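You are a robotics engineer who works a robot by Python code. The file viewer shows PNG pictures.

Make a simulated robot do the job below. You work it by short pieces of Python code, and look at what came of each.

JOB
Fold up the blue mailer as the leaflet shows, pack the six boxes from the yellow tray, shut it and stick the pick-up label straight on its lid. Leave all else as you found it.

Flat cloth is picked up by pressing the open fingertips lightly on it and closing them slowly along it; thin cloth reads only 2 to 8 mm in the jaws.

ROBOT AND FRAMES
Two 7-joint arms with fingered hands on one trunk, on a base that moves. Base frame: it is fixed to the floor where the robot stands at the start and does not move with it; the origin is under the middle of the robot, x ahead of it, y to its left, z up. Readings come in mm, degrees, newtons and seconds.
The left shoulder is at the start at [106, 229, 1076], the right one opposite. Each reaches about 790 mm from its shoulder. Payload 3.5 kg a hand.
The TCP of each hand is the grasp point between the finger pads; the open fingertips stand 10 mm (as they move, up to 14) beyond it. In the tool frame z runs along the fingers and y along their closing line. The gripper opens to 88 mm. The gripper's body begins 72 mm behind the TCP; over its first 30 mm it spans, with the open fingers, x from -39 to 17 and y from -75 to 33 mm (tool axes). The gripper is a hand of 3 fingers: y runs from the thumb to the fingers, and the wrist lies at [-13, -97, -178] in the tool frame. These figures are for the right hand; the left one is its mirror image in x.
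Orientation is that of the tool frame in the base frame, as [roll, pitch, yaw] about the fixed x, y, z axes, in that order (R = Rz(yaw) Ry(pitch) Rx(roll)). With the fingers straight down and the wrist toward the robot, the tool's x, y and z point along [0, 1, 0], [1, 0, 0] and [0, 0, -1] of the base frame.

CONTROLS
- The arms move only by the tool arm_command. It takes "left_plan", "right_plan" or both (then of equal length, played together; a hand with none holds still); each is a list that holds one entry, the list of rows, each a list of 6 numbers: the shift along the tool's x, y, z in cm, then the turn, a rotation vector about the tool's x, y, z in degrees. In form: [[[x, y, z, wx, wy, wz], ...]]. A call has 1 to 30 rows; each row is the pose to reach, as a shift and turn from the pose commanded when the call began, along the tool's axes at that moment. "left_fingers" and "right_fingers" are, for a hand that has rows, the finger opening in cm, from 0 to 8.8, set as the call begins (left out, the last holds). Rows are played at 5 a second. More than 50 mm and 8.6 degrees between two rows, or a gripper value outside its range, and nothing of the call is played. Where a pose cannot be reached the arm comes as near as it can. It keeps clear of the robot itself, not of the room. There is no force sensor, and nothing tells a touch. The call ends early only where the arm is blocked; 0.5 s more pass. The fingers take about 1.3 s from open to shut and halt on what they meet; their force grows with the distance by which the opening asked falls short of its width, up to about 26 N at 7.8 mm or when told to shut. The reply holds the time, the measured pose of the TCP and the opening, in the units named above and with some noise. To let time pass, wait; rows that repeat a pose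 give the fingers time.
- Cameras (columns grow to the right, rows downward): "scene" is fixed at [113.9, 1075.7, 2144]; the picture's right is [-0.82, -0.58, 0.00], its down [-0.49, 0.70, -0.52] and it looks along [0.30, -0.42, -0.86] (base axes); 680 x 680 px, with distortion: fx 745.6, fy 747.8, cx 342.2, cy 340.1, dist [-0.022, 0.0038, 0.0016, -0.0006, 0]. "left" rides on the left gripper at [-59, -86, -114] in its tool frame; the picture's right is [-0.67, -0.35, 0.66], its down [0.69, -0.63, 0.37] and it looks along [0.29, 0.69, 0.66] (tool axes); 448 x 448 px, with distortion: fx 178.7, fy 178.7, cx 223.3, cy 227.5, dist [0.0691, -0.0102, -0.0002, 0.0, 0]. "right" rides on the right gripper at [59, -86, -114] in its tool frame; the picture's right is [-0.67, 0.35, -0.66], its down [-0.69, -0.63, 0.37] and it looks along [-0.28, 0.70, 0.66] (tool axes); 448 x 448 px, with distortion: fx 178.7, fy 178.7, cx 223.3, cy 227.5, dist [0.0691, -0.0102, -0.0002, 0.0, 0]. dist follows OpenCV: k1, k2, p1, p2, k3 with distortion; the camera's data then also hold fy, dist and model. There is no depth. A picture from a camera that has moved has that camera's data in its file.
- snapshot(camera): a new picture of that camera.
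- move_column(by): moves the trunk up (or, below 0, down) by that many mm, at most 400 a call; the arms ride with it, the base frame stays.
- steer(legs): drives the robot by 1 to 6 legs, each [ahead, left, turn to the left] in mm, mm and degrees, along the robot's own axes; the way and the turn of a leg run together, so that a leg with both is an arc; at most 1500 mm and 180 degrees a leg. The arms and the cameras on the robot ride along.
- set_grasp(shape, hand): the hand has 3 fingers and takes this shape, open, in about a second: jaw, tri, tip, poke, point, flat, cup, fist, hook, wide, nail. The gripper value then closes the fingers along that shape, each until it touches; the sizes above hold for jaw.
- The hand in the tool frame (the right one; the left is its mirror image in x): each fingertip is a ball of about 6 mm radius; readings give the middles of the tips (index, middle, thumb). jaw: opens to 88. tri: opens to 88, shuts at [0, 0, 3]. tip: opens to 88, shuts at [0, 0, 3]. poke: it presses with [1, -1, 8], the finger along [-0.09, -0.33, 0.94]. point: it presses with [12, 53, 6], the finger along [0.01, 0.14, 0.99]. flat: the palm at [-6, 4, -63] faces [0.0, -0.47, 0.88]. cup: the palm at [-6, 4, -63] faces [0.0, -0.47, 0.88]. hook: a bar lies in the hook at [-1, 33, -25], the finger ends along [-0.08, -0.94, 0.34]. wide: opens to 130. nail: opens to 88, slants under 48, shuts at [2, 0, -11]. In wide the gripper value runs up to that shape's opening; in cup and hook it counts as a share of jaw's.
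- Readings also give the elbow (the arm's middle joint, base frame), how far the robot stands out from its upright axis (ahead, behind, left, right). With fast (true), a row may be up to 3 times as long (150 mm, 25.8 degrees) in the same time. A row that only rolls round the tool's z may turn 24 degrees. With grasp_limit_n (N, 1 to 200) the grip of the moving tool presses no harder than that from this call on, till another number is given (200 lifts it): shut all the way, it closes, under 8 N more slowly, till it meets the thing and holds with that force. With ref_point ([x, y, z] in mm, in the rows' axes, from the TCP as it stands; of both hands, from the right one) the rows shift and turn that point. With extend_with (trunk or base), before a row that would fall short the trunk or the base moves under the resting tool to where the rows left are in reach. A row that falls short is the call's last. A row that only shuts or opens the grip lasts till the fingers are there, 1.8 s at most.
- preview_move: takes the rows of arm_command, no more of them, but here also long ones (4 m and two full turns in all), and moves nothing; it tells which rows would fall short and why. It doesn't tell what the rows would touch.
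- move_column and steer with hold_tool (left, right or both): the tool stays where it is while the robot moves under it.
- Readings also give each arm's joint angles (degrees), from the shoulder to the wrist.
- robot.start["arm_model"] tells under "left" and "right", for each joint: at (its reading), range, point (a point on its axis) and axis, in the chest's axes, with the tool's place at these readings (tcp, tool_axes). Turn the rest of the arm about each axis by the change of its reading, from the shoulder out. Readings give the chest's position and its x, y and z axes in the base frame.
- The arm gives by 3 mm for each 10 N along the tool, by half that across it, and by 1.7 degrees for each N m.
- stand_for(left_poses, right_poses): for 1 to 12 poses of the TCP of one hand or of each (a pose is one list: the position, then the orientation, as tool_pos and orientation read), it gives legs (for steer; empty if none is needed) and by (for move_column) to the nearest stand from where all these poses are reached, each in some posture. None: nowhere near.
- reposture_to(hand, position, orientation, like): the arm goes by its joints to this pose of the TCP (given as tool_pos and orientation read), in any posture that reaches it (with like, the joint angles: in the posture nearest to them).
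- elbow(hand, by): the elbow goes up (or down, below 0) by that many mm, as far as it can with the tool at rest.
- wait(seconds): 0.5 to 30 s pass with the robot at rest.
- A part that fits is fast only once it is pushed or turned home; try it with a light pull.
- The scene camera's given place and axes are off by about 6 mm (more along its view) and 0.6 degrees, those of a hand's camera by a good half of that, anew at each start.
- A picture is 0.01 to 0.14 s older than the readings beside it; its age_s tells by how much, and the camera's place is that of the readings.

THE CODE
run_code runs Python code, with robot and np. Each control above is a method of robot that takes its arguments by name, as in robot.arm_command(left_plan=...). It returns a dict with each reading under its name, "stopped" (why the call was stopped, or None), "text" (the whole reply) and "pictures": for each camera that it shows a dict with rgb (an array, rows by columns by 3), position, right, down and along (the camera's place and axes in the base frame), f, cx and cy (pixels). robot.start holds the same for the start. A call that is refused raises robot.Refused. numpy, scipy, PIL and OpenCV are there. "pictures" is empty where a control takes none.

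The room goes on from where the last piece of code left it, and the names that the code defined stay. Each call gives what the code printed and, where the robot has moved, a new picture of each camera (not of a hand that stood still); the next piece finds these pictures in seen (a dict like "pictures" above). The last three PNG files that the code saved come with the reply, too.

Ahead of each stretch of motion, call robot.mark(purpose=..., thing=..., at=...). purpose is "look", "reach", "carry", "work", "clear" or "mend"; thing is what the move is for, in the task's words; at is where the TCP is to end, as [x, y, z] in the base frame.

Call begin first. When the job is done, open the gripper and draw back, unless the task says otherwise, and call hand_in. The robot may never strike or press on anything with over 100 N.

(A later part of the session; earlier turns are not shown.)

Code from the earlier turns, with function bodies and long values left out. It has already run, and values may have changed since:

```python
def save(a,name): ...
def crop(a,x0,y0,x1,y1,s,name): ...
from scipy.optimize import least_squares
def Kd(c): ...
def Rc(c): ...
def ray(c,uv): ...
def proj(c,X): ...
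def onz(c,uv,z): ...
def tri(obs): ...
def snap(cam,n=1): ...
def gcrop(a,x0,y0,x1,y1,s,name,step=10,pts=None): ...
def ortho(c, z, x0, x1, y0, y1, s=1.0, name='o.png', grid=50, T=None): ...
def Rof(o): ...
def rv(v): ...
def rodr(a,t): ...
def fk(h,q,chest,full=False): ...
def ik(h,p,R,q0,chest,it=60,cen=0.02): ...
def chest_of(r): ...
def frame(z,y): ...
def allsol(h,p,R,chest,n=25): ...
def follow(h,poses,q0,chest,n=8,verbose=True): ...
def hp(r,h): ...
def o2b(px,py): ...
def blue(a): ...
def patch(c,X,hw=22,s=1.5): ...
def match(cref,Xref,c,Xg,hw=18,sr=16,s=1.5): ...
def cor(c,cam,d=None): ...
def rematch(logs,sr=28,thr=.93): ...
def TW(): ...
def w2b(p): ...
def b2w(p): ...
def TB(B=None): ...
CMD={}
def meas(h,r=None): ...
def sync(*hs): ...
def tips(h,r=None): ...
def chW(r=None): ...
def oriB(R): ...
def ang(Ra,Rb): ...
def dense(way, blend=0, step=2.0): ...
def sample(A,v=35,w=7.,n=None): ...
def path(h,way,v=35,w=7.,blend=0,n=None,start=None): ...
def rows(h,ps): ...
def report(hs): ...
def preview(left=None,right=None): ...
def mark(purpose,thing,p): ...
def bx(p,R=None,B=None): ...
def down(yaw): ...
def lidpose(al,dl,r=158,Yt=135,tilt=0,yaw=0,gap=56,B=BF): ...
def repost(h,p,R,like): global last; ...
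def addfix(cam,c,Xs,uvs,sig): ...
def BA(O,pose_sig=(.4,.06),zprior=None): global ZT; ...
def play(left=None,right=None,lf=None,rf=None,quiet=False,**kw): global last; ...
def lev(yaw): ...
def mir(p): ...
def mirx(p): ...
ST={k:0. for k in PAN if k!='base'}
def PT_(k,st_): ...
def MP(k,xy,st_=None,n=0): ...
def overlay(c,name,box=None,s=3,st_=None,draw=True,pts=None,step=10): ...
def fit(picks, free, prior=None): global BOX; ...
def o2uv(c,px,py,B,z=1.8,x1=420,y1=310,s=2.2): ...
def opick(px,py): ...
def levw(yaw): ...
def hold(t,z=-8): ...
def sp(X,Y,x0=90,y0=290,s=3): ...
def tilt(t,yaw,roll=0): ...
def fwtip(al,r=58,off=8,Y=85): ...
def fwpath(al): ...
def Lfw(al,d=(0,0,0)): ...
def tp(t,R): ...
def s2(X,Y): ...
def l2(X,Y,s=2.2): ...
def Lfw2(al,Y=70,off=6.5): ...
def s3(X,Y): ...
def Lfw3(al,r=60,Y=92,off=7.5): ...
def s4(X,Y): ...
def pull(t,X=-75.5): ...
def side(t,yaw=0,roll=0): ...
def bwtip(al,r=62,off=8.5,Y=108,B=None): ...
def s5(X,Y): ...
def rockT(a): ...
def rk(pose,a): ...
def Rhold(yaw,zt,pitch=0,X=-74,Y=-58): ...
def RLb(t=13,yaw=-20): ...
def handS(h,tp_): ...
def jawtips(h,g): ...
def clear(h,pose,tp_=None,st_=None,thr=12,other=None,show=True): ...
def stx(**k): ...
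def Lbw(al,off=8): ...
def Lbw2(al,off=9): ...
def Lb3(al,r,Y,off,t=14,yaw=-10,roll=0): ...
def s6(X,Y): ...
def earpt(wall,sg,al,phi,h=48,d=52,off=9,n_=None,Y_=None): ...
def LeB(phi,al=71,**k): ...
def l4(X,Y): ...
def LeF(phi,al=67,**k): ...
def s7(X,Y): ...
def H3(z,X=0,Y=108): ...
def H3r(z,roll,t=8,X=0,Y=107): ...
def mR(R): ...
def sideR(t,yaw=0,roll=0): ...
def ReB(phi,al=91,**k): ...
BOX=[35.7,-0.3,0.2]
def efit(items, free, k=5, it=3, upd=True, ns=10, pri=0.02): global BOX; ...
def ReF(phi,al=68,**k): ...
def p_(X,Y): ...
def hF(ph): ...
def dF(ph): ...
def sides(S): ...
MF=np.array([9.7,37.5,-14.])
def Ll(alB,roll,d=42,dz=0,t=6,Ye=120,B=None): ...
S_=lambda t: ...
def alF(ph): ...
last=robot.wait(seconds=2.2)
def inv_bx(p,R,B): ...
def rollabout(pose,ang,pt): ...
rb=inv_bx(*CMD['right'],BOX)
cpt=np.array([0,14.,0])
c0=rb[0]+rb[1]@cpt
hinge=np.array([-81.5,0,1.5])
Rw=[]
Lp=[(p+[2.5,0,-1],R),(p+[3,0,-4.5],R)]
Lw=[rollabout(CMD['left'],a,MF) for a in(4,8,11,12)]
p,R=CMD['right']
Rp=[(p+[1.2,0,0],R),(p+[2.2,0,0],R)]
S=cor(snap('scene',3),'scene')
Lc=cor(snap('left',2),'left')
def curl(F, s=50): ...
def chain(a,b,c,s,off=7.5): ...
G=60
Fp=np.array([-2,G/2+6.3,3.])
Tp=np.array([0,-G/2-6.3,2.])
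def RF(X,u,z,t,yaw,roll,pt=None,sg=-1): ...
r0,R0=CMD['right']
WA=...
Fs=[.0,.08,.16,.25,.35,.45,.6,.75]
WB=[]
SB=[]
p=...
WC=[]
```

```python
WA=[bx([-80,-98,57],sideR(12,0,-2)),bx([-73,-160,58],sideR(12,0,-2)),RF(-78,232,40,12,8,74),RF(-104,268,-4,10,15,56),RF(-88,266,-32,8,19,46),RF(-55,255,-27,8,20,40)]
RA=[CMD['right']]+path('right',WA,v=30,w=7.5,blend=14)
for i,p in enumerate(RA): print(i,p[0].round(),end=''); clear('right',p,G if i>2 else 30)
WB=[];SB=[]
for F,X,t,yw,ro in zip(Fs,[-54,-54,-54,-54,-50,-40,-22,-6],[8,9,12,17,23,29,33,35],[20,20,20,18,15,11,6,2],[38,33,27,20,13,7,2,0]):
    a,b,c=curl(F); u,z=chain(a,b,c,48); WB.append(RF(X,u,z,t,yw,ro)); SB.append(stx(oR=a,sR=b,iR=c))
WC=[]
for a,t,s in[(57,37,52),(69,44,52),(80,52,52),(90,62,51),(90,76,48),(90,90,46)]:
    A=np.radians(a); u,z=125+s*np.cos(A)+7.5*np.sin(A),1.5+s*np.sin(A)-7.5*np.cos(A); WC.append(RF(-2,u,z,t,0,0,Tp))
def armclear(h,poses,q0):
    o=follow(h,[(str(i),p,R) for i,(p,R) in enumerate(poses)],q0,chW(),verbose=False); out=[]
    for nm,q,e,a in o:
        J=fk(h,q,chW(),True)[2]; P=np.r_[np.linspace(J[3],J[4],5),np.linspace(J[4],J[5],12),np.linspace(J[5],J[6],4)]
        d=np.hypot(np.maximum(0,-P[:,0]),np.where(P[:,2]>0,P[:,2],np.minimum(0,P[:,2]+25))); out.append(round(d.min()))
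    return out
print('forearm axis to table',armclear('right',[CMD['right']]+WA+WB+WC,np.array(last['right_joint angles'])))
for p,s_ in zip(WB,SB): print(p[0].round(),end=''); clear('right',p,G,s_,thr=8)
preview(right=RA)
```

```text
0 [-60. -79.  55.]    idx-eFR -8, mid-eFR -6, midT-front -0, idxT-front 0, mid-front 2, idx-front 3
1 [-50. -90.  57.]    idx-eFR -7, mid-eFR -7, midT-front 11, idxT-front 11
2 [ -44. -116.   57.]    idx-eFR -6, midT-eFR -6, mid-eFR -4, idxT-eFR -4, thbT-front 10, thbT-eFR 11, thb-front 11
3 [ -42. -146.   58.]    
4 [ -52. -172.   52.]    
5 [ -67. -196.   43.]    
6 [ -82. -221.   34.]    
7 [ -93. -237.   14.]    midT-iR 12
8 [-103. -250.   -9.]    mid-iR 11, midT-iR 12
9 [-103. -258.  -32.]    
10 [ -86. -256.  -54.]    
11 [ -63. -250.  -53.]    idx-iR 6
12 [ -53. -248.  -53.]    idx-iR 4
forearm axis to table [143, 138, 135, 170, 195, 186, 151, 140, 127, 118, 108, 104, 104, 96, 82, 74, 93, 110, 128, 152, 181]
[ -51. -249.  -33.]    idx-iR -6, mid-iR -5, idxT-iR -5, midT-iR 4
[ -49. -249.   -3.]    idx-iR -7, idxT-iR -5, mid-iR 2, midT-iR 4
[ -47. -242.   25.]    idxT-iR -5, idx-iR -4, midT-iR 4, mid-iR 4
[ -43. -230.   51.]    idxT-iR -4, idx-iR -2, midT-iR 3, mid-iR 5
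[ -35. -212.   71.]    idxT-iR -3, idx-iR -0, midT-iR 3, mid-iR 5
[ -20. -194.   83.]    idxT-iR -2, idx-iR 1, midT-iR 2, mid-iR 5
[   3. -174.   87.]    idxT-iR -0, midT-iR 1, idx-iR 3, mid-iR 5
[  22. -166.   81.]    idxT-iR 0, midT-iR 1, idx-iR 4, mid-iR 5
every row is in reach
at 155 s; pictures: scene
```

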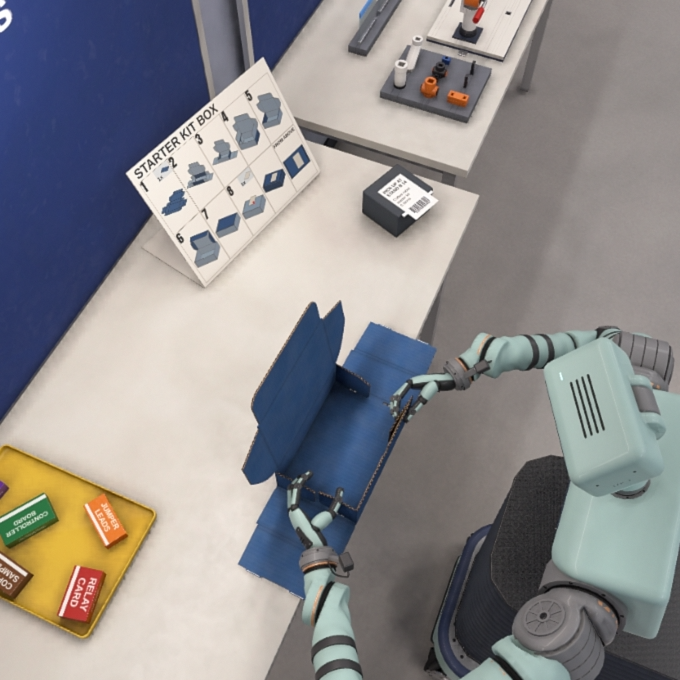

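```python
mark('reach','right side wall of the mailer',RA[-1][0])
play(right=RA,rf=G,grasp_limit_n=200); report(['left'])
S=cor(snap('scene',3),'scene'); Lc=cor(snap('left',2),'left'); Rc_=cor(snap('right',2),'right')
efit(sides(S),['x','y','th'],k=4)
overlay(S,'s.png',(220,290,480,610),3); overlay(Lc,'l.png',(140,200,400,448),3.8); overlay(Rc_,'r.png',None,2.2)
```

```text
t 161.6 rows 13
right W[ -52.7 -249.5  -54.2] gap 59.6 q[  2  11  21  92 152 -80 -42] dev [ 0.4 -1.7 -1.4] rot [0.  0.1 0.2]
    tipsW [[-31.5, -250.0, -24.8], [-22.7, -255.6, -33.5], [-76.0, -242.3, -82.6]] tool [[4.3, 35.9, 3.4], [-9.3, 35.7, 2.8], [0.3, -37.4, 1.7]]
left W[ 36.7 108.   78.3] gap 47.8 q[ 65  74 -77 112  66  27  75] dev [ 0.3 -0.1  5.7] rot [0.  0.  0.1]
    tipsW [[65.7, 102.2, 85.9], [66.9, 104.0, 71.3], [6.1, 108.0, 75.6]] tool [[-5.5, 29.9, 3.5], [9.3, 29.7, 3.1], [-0.2, -30.6, 1.8]]
{'x': np.float64(38.0), 'y': np.float64(1.7), 'th': np.float64(-2.6)} res [ 0.3 -0.2  0.   0.1  0.  -0.2]
at 162 s; pictures: scene, right, s.png, l.png, r.png
```

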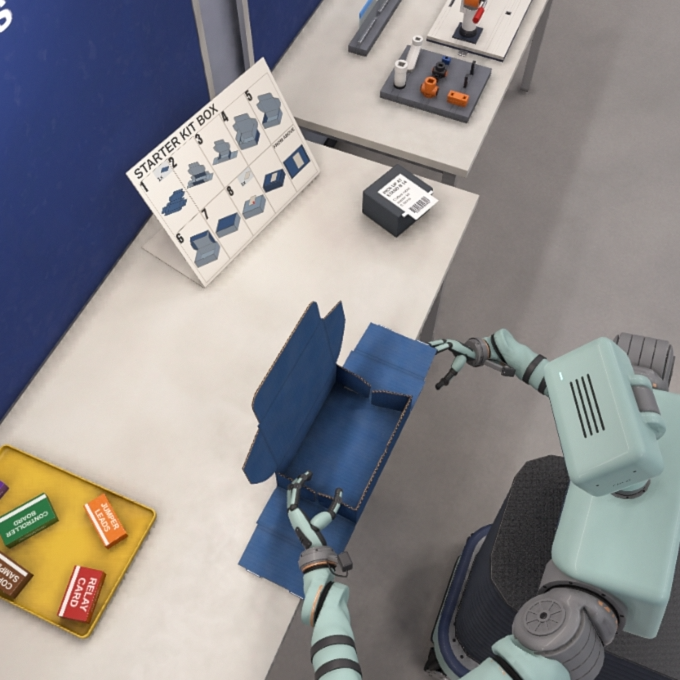

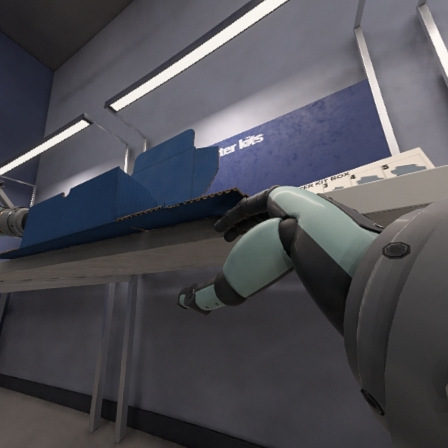

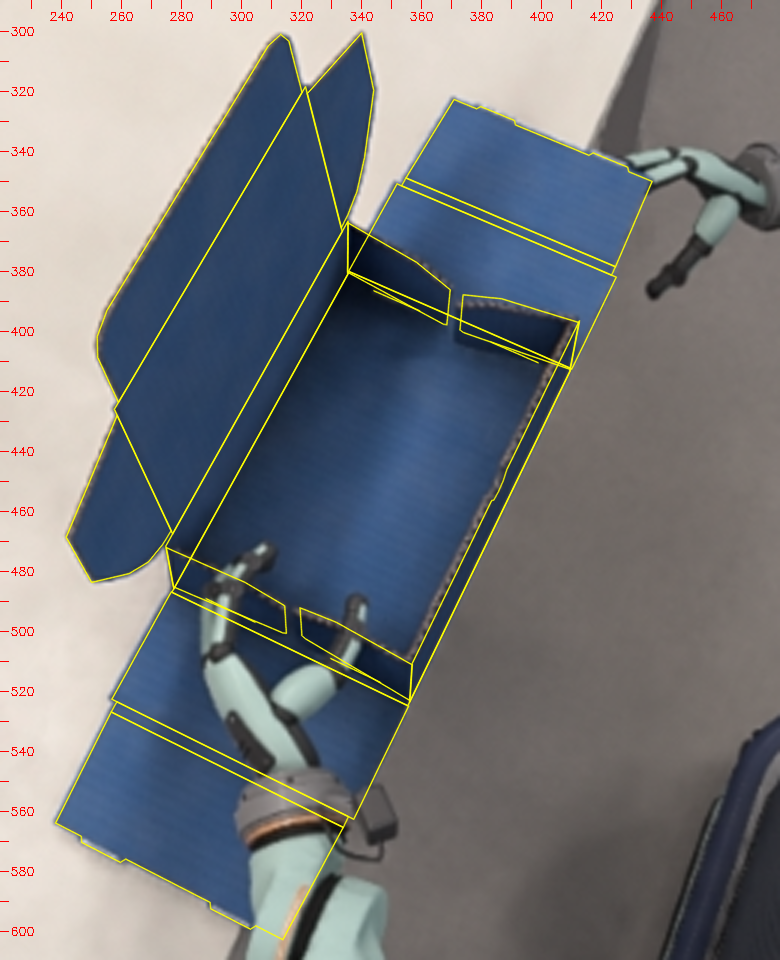

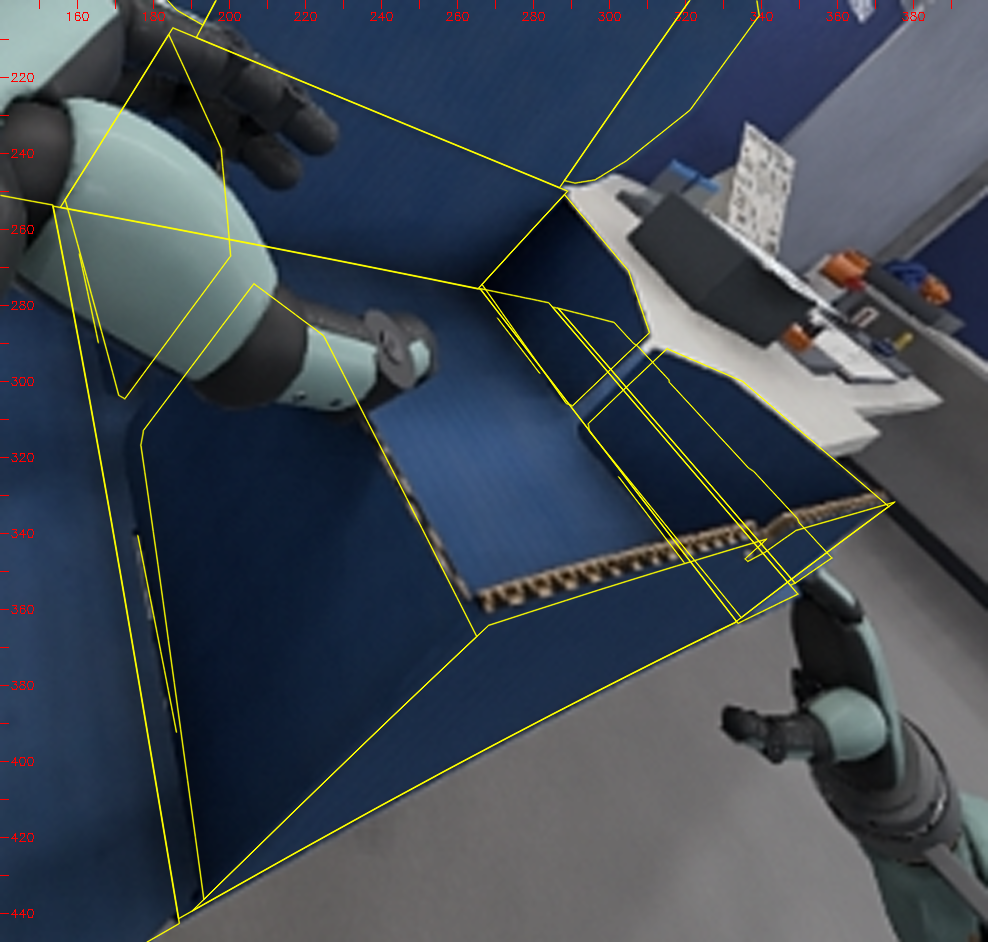

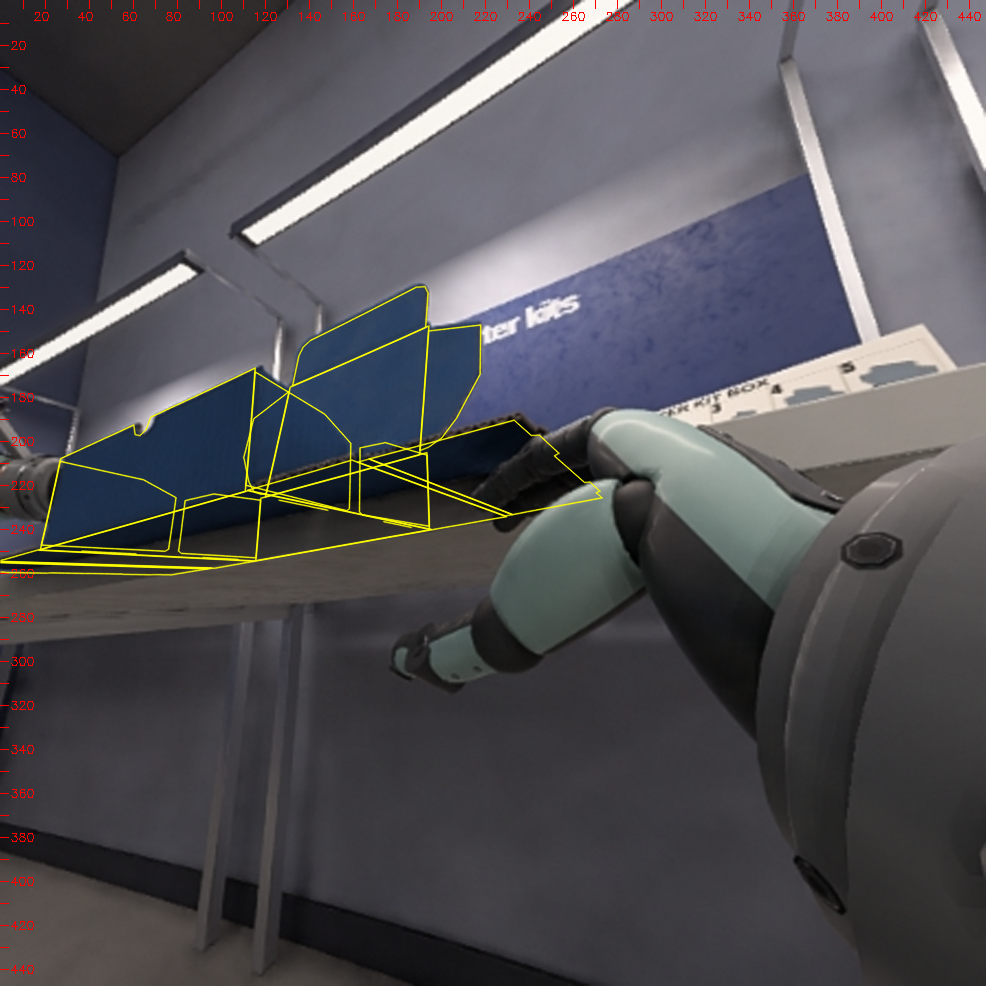

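```python
WB=[]
for F,X,t,yw,ro in zip(Fs,[-54,-54,-54,-54,-50,-40,-22,-6],[8,9,12,17,23,29,33,35],[20,20,20,18,15,11,6,2],[38,33,27,20,13,7,2,0]):
    a,b,c=curl(F); u,z=chain(a,b,c,48); WB.append(RF(X,u,z,t,yw,ro))
RB=path('right',WB,v=20,w=6,blend=10); print(len(RB))
Lw=[rollabout(CMD['left'],a,MF) for a in(-1.2,-2.4)]
preview(right=RB)
mark('work','right side wall of the mailer',RB[-1][0])
play(left=Lw,right=RB)
S=cor(snap('scene',3),'scene'); Lc=cor(snap('left',2),'left'); Rc_=cor(snap('right',2),'right')
ST.update(oR=52,sR=42,iR=38)
def sidesL(S): return [(S,'iL',(78.5,210),(76,275),1),(S,'oL',(82,140),(82,198),1),(S,'iL',(74,280),(60,280),1),(S,'iL',(25,280),(-15,280),1)]
overlay(S,'s.png',(220,290,480,610),3); overlay(Lc,'l.png',(140,160,400,448),3.4); overlay(Rc_,'r.png',None,2.2)
```

```text
13
every row is in reach
t 165.4 rows 13
left W[ 35.6 107.3  79.9] gap 48.3 q[ 66  74 -77 113  68  25  75] dev [-1.1 -0.6  5.7] rot [ 0.1 -0.8  0.2]
    tipsW [[64.9, 101.6, 86.7], [65.7, 103.6, 72.1], [4.6, 105.3, 77.3]] tool [[-5.5, 29.9, 3.5], [9.3, 29.7, 3.1], [0.3, -30.9, 3.7]]
right W[  22.4 -164.5   80.2] gap 58.7 q[ 34  33   6  93 148 -94 -39] dev [ 0.9  1.  -1. ] rot [ 0.2 -0.3  0.1]
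    tipsW [[20.4, -140.9, 107.9], [33.4, -142.6, 107.9], [20.7, -184.4, 48.5]] tool [[3.7, 36.1, 3.3], [-9.3, 35.7, 2.8], [0.3, -37.4, 1.7]]
at 165 s; pictures: scene, right, s.png, l.png, r.png
```

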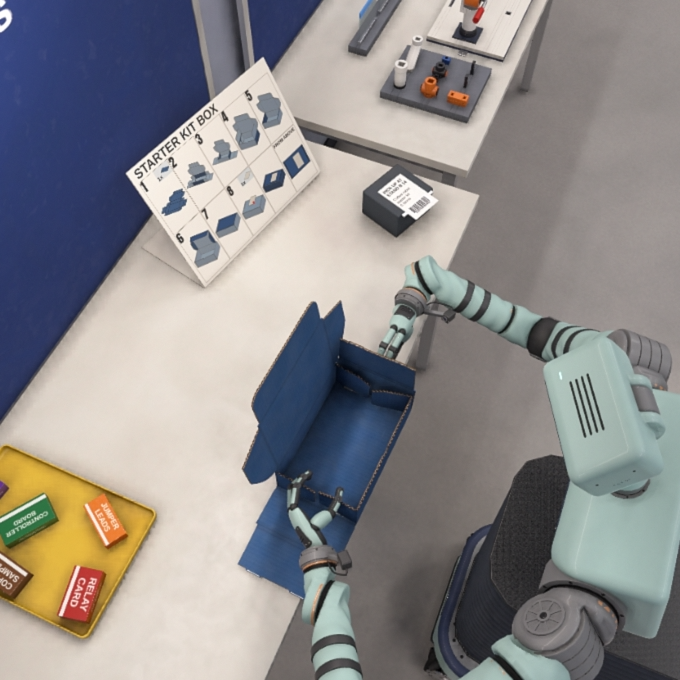

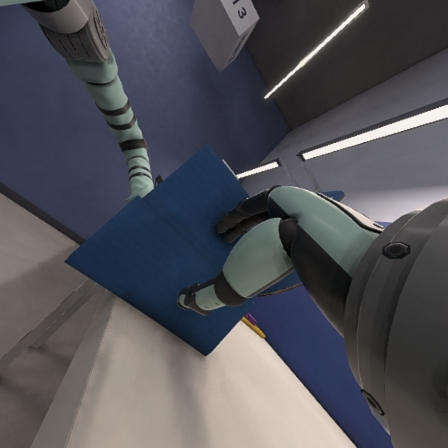

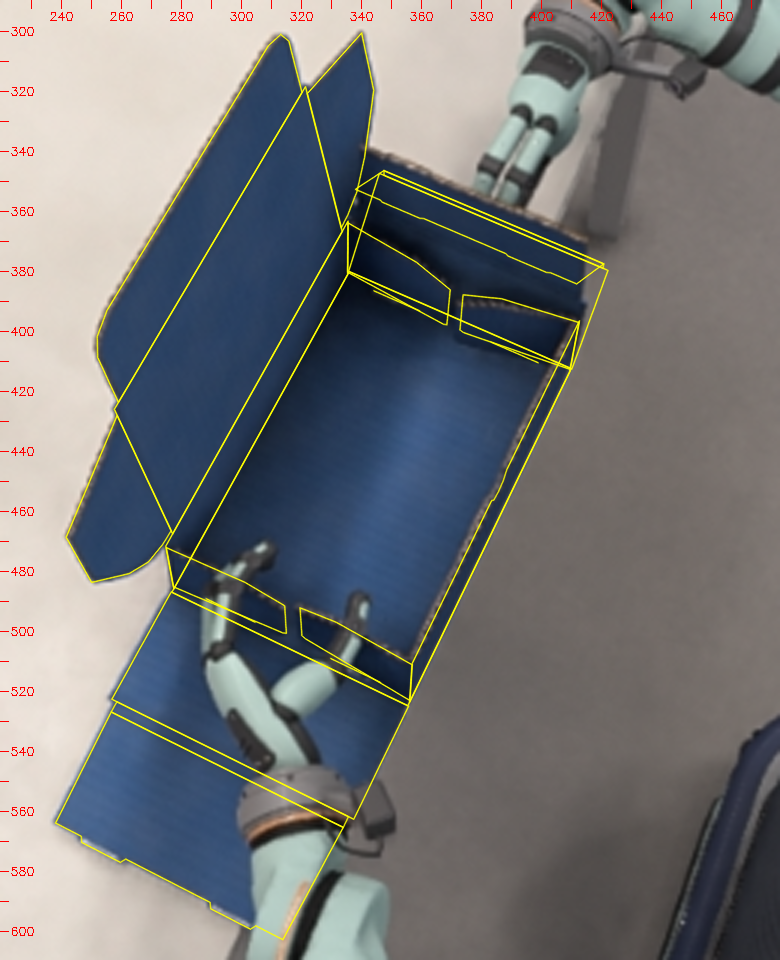

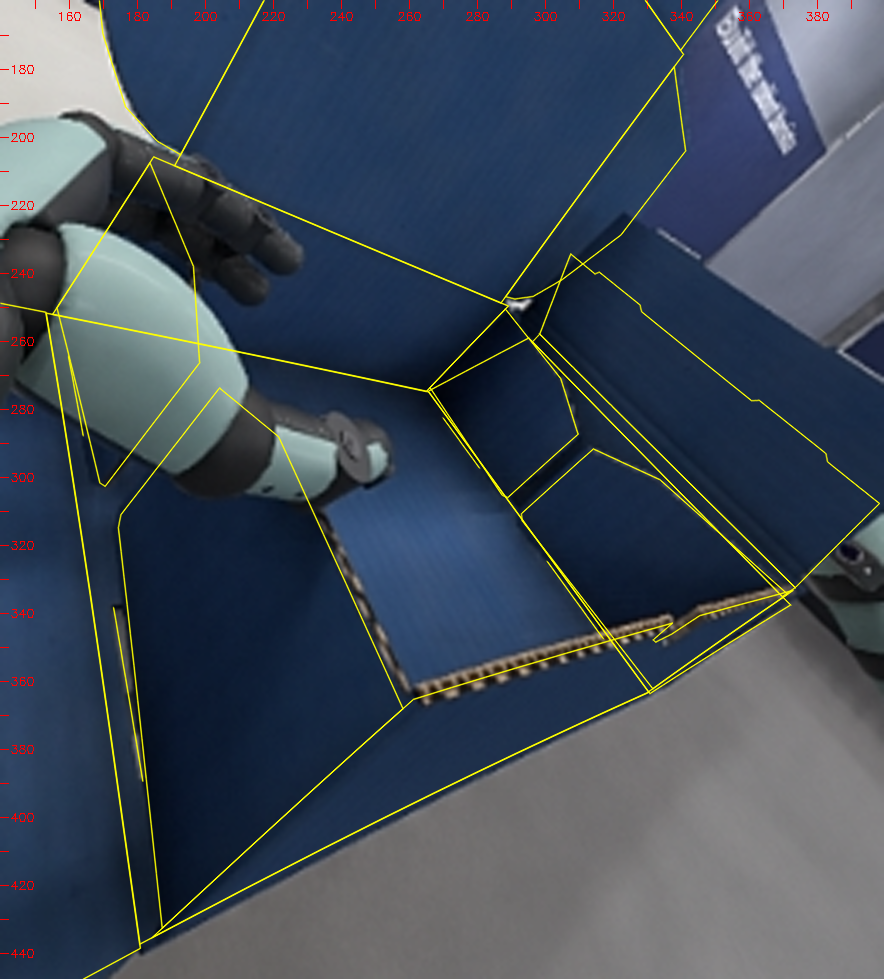

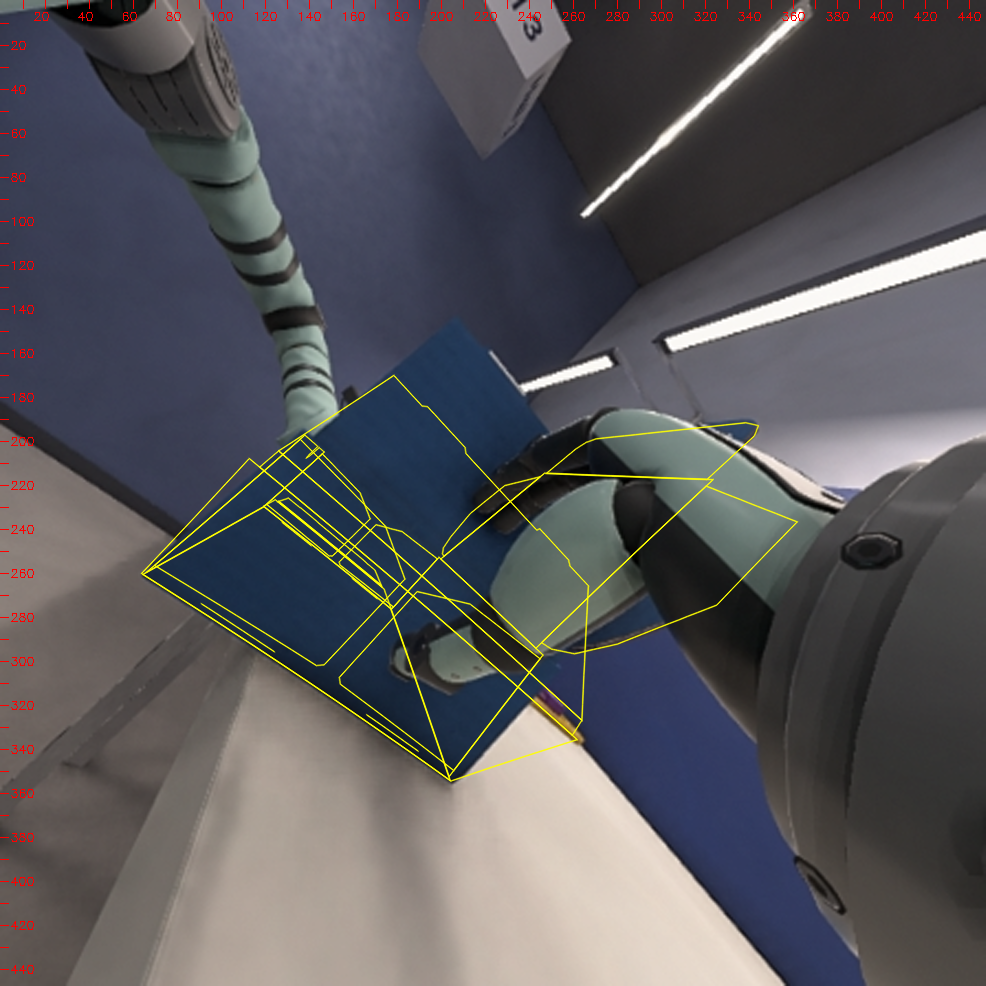

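```python
ST.update(front=90.7,eFR=98,oR=80,sR=5,iR=5)
def RT(u,z,t,X=-2,sg=-1,yaw=0): return RF(X,u,z,t,yaw,0,Tp,sg)
WC=[RT(160,53,33),RT(138,53,35),RT(133,53,46),RT(133,53,62),RT(133,51,78)]
RC=path('right',WC,v=14,w=6,blend=8); print(len(RC))
preview(right=RC)
mark('work','right side wall of the mailer',RC[-1][0])
play(right=RC); report(['left'])
S=cor(snap('scene',3),'scene'); Lc=cor(snap('left',2),'left'); Rc_=cor(snap('right',2),'right')
ST.update(oR=90,sR=56,iR=56)
overlay(S,'s.png',(220,290,480,610),3); overlay(Lc,'l.png',(140,160,400,448),3.4); overlay(Rc_,'r.png',None,2.2)
```

```text
12
every row is in reach
t 168.3 rows 12
right W[ 32.5 -95.5  60.5] gap 60.2 q[ 55  44 -20 102 120 -95 -10] dev [ 1.   0.5 -0.1] rot [ 0.1 -0.2 -0. ]
    tipsW [[29.3, -58.9, 65.4], [43.2, -59.2, 64.3], [30.5, -131.6, 50.9]] tool [[4.8, 36.6, 2.8], [-9.1, 36.7, 4.0], [0.3, -37.4, 1.7]]
left W[ 36.6 108.7  79.9] gap 48.9 q[ 66  74 -77 113  69  25  75] dev [-0.1  0.8  5.7] rot [ 0.1 -1.   0.2]
    tipsW [[65.9, 103.1, 86.8], [66.4, 104.2, 72.4], [5.7, 106.7, 77.2]] tool [[-5.5, 29.9, 3.5], [8.9, 29.5, 3.9], [0.3, -30.9, 3.7]]
at 168 s; pictures: scene, right, s.png, l.png, r.png
```

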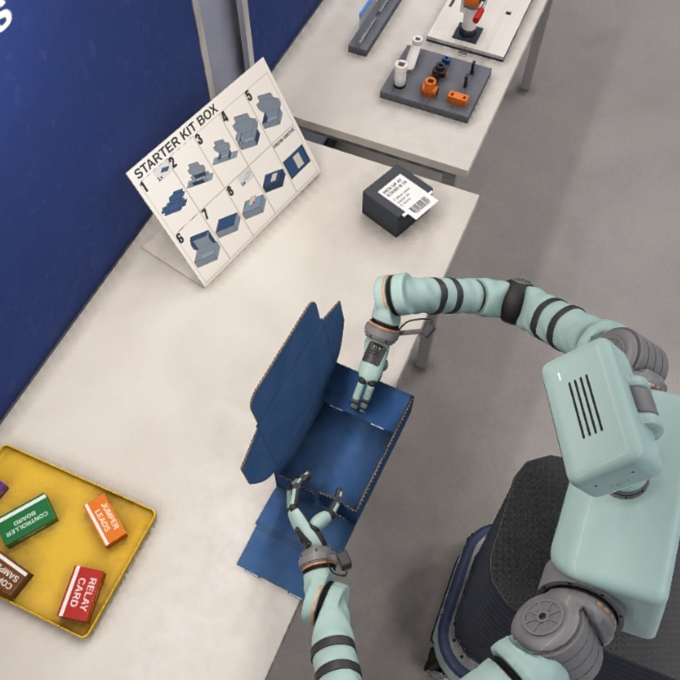

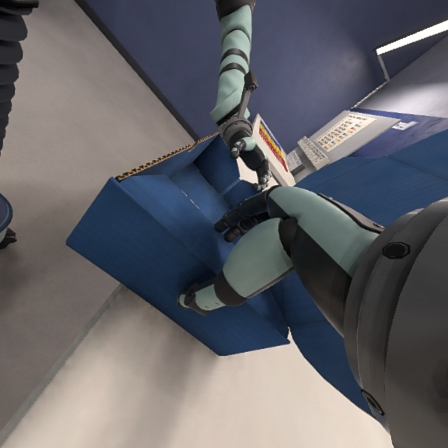

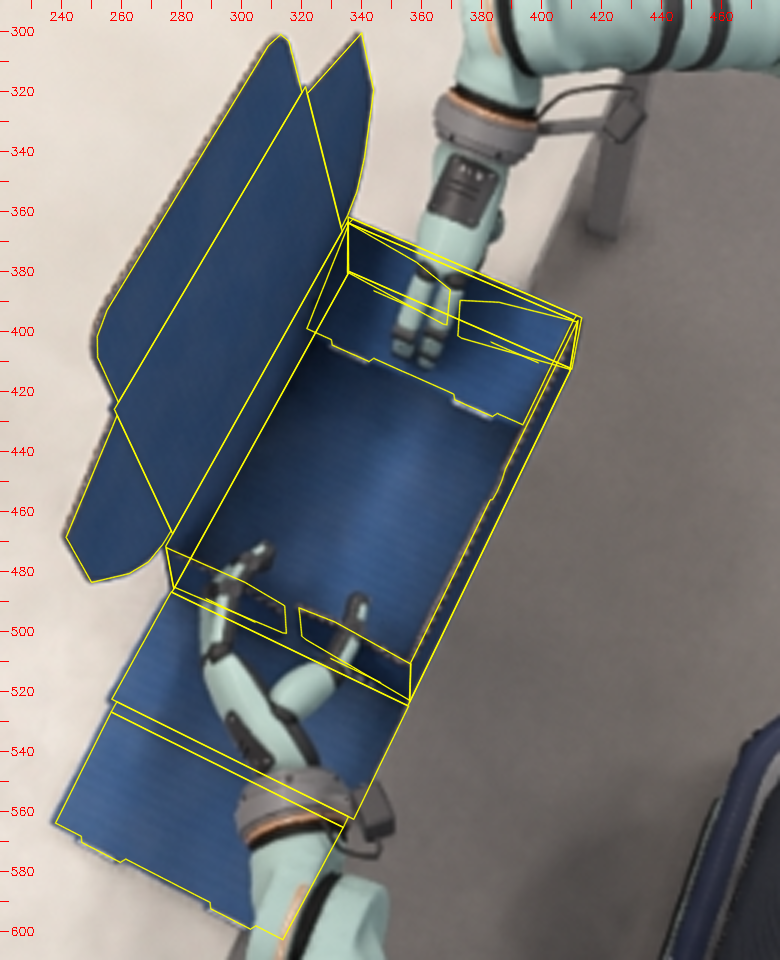

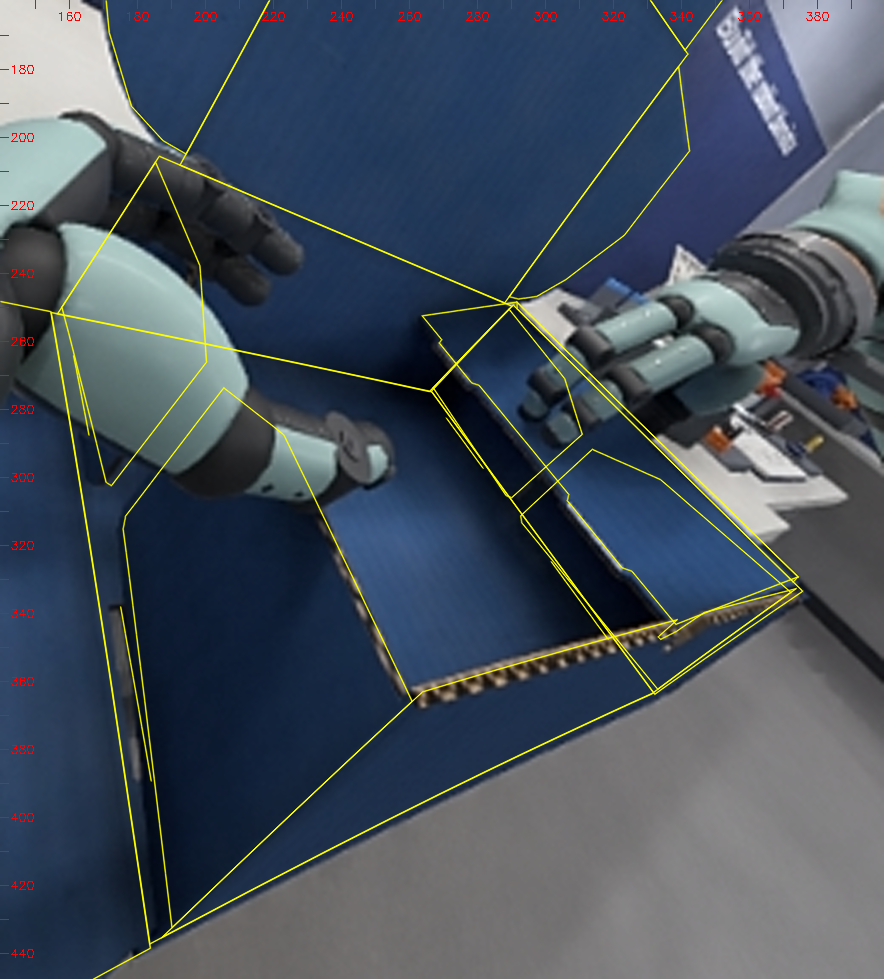

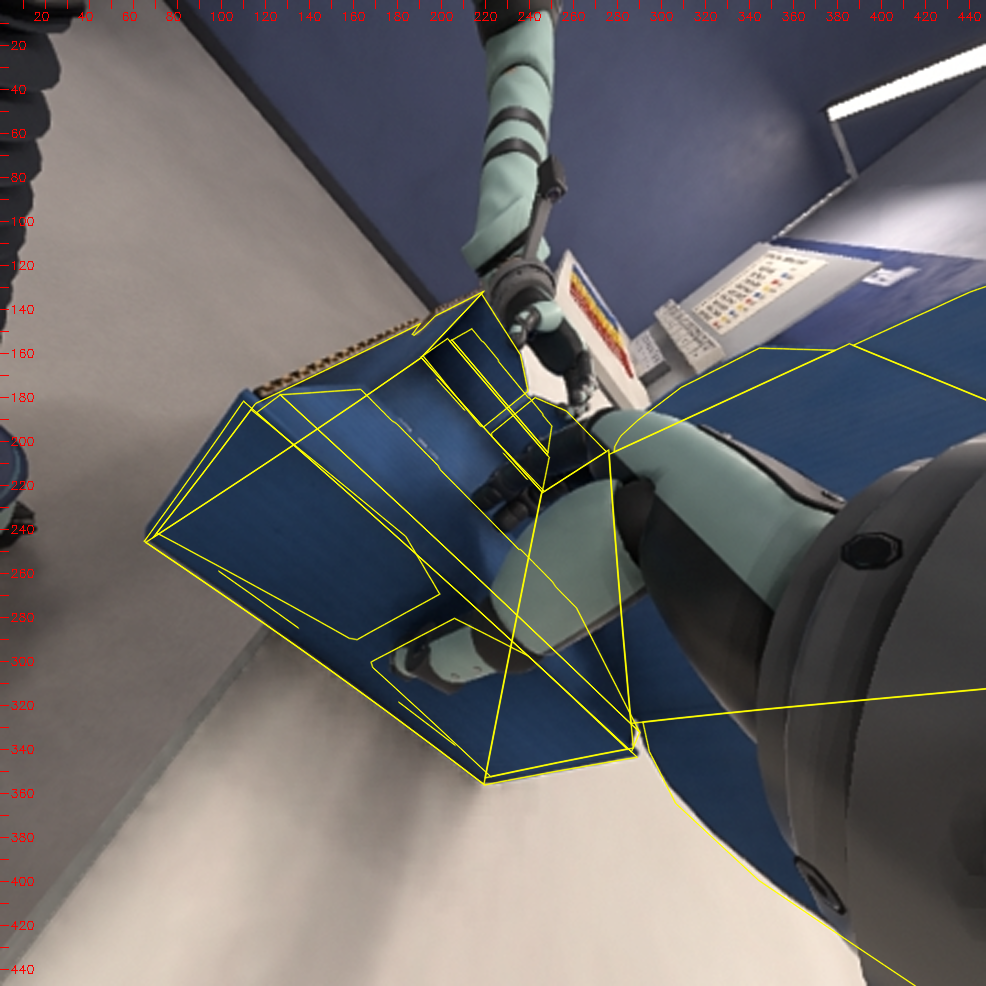

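```python
def RG(g,z,t,u=133,X=-2,sg=-1): return RF(X,u,z,t,0,0,np.array([0,-g/2-6.3,2.]),sg)
tg=RG(34,42,85); RD=path('right',[tg],n=8)
mark('work','right side wall of the mailer',tg[0])
play(right=RD,rf=34,grasp_limit_n=10); report(['left'])
S=cor(snap('scene',3),'scene'); Lc=cor(snap('left',2),'left'); Rc_=cor(snap('right',2),'right')
print([inv_bx(p,np.eye(3),BOX)[0].round(1) for p in tips('right')])
ST.update(sR=72,iR=72)
overlay(S,'s.png',(220,290,480,610),3); overlay(Lc,'l.png',(240,220,400,380),6); overlay(Rc_,'r.png',None,2.2)
```

```text
t 171.1 rows 8
right W[  32.6 -109.    46.7] gap 32.5 q[ 57  46 -24 101 118 -98  -8] dev [ 1.7 -0.9  0.6] rot [ 0.2 -0.3  0.1]
    tipsW [[28.5, -86.6, 45.9], [42.5, -87.8, 46.0], [30.5, -128.3, 42.5]] tool [[5.1, 22.0, 2.7], [-8.9, 21.5, 2.7], [1.3, -19.7, 2.4]]
left W[ 36.7 108.2  79.8] gap 51.1 q[ 66  74 -76 113  69  25  75] dev [0.  0.3 5.6] rot [ 0.1 -1.   0. ]
    tipsW [[65.9, 102.4, 86.7], [66.5, 103.5, 72.3], [5.7, 106.3, 77.1]] tool [[-5.5, 29.9, 3.5], [8.9, 29.5, 3.9], [0.3, -30.9, 3.7]]
[array([ -5.4, -88.7,  45.9]), array([  8.6, -89.1,  46. ]), array([  -1.5, -130.2,   42.5])]
at 171 s; pictures: scene, right, s.png, l.png, r.png
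```

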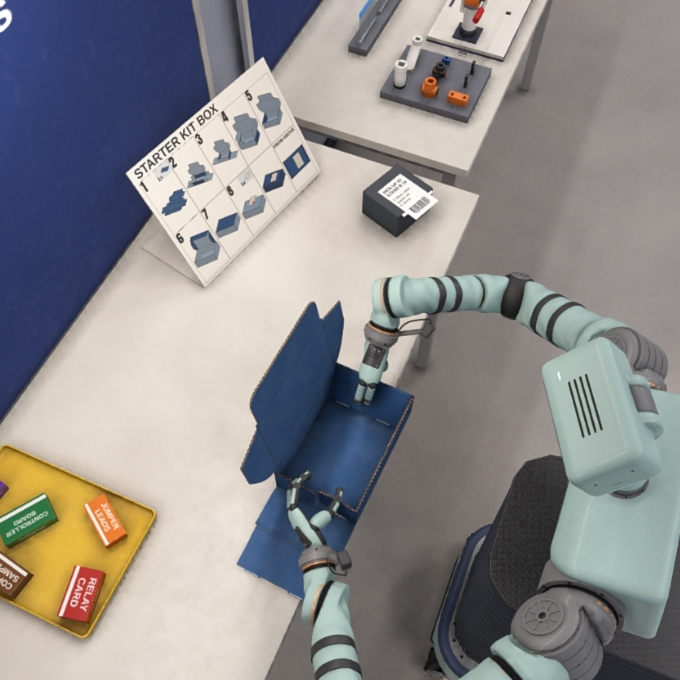

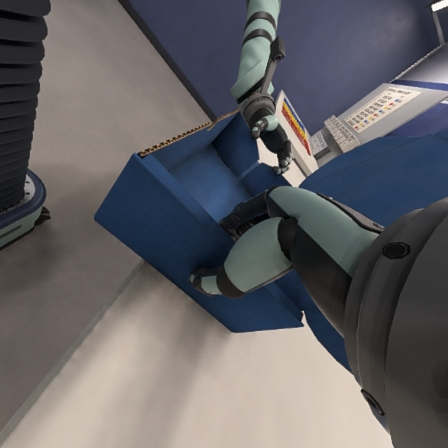

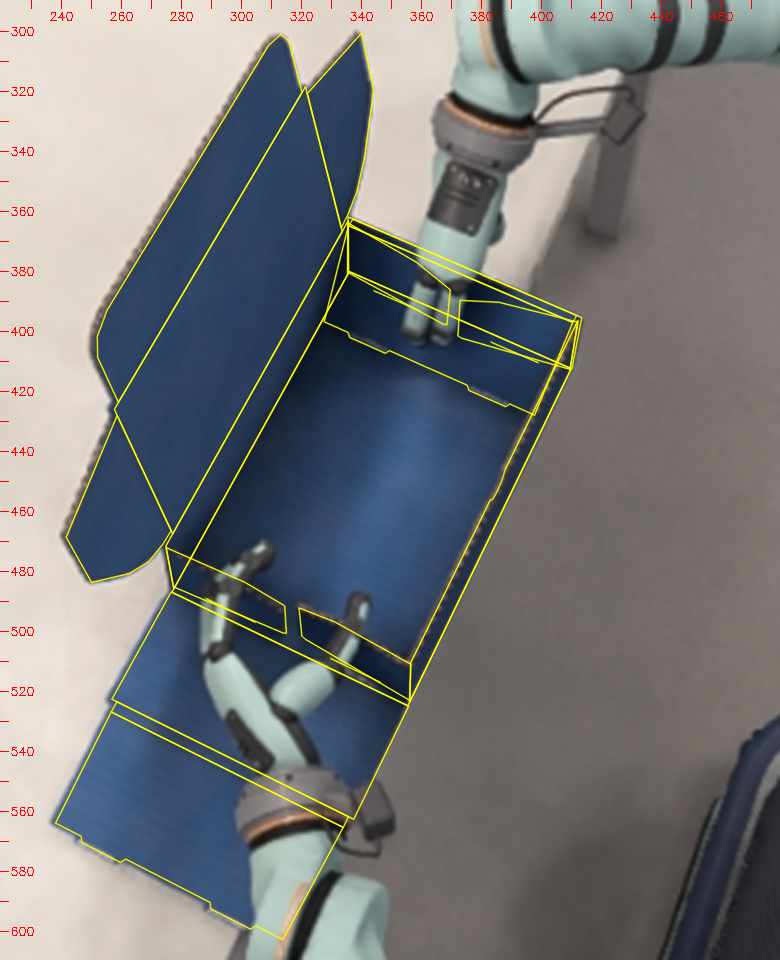

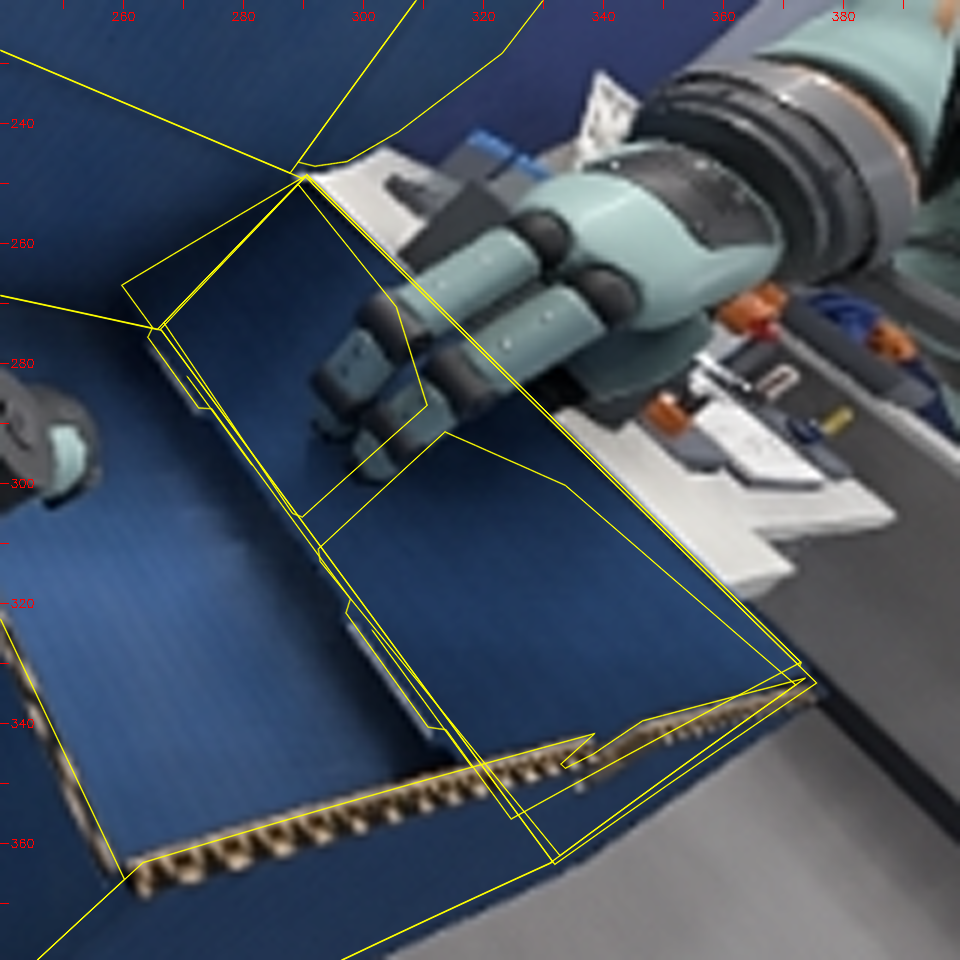

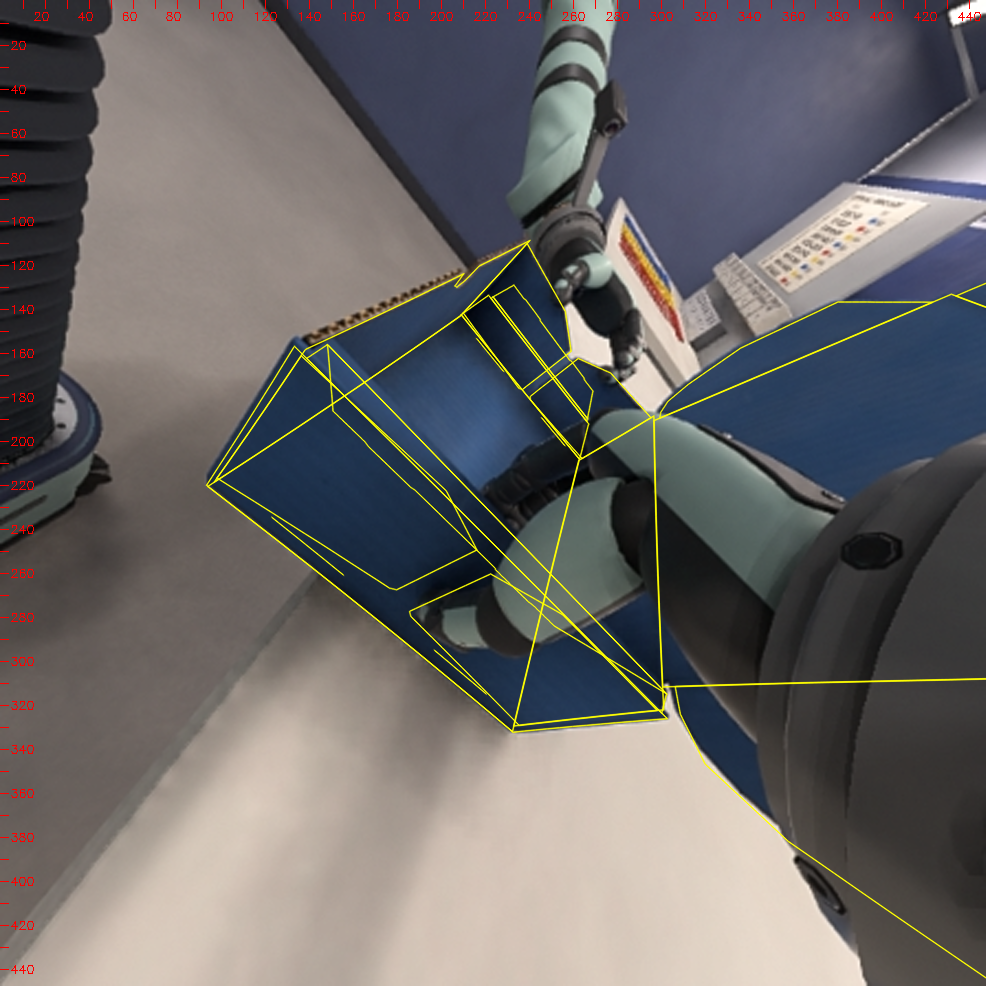

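```python
for z,t in[(32,85),(28,85),(24,85),(20,85),(28,90),(24,80)]:
    print(z,t,end=''); clear('right',RG(10,z,t),10,stx(sR=90,iR=90,eFR=90,eBR=90),thr=6)
tg=RG(10,28,85,u=132.5); RD=path('right',[tg],n=8)
mark('work','right side wall of the mailer',tg[0])
r=play(right=RD,rf=2,grasp_limit_n=14); print(r['text'][:300])
last=robot.wait(seconds=.6); print(last['text'][:200]); report(['right','left'])
S=cor(snap('scene',3),'scene'); Lc=cor(snap('left',2),'left'); Rc_=cor(snap('right',2),'right')
print([inv_bx(p,np.eye(3),BOX)[0].round(1) for p in tips('right')])
ST.update(sR=90,iR=90,eFR=90,eBR=90)
overlay(S,'s.png',(300,340,440,440),7); overlay(Lc,'l.png',(240,220,400,380),6); overlay(Rc_,'r.png',None,2.2)
```

```text
32 85    idxT-iR 0, midT-iR 0, thbT-oR 1, mid-iR 3, idx-iR 3, thb-oR 3, thbT-eFR 3, idxT-eFR 5, midT-eBR 5, thbT-eBR 5, thb-eFR 6
28 85    idxT-iR 0, midT-iR 0, thbT-oR 1, mid-iR 3, idx-iR 3, thb-oR 3, thbT-eFR 3, idxT-eFR 5, midT-eBR 5, thbT-eBR 5, thb-eFR 6
24 85    idxT-iR 0, midT-iR 0, thbT-oR 1, mid-iR 3, idx-iR 3, thb-oR 3, thbT-eFR 3, idxT-eFR 5, midT-eBR 5, thbT-eBR 5, thb-eFR 6
20 85    idxT-iR 0, midT-iR 0, thbT-oR 1, mid-iR 3, idx-iR 3, thb-oR 3, thbT-eFR 3, idxT-eFR 5, midT-eBR 5, thbT-eBR 5, thb-eFR 6
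28 90    midT-iR 0, idxT-iR 0, thbT-oR 0, thb-oR 3, mid-iR 3, idx-iR 3, thbT-eFR 3, idxT-eFR 5, midT-eBR 5, thbT-eBR 5, thb-eFR 5
24 80    midT-iR -0, idxT-iR -0, thbT-oR 0, mid-iR 2, idx-iR 2, thb-oR 3, thbT-eFR 3, idxT-eFR 4, midT-eBR 4, thbT-eBR 5, idx-sR 5, mid-sR 5, thb-eFR 6
t 173.2 rows 8
right W[  31.  -119.9   36. ] gap 16.5 q[ 55  46 -23 101 118 -99  -9] dev [ 0.6 -0.4  5. ] rot [-0.1 -0.3  0.2]
    tipsW [[26.9, -108.3, 34.9], [40.3, -109.3, 36.2], [31.1, -125.3, 35.5]] tool [[4.6, 11.3, 2.0], [-8.8, 11.0, 0.7], [-0.3, -5.4, 0.0]]
time: 173.2
left_tool_pos: [403.6, 711.5, 879.9]
left_orientation: [149.8, 82.9, 68.5]
left_finger_gap: 51.3
left_shape: jaw
left_fingertips: [[-5.5, 29.9, 3.5], [9.7, 30.3, 3.3], [0.3, -30.9, 3.7]]
left_joint angles: [65.6, 74.1, -76.8, 112.6, 68.4, 25.1, 74.8]
left_elbow: [79.0, 1035.5, 1008.6]
ri
time: 173.8
left_tool_pos: [403.8, 711.4, 879.9]
left_orientation: [149.8, 82.9, 68.5]
left_finger_gap: 46.9
left_shape: jaw
left_fingertips: [[-5.5, 29.9, 3.5], [9.4, 30.2, 3.7], [-0.3, -29.7, 2.5]]

right W[  31.  -119.9   36. ] gap 16.6 q[ 55  46 -23 101 118 -99  -9] dev [ 0.6 -0.4  5. ] rot [-0.  -0.3  0.2]
    tipsW [[26.9, -108.3, 34.9], [40.3, -109.3, 36.3], [31.1, -125.3, 35.5]] tool [[4.6, 11.3, 2.0], [-8.8, 11.0, 0.7], [-0.3, -5.4, 0.0]]
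left W[ 35.7 108.5  80.3] gap 46.9 q[ 66  74 -77 113  68  25  75] dev [-0.9  0.6  6.1] rot [ 0.1 -1.   0.1]
    tipsW [[65.0, 102.8, 87.2], [66.3, 104.1, 72.4], [6.0, 107.6, 78.4]] tool [[-5.5, 29.9, 3.5], [9.4, 30.2, 3.7], [-0.3, -29.7, 2.5]]
[array([  -6. , -110.4,   34.9]), array([   7.4, -110.7,   36.3]), array([  -1.1, -127.2,   35.5])]
at 174 s; pictures: scene, right, left, s.png, l.png, r.png
```

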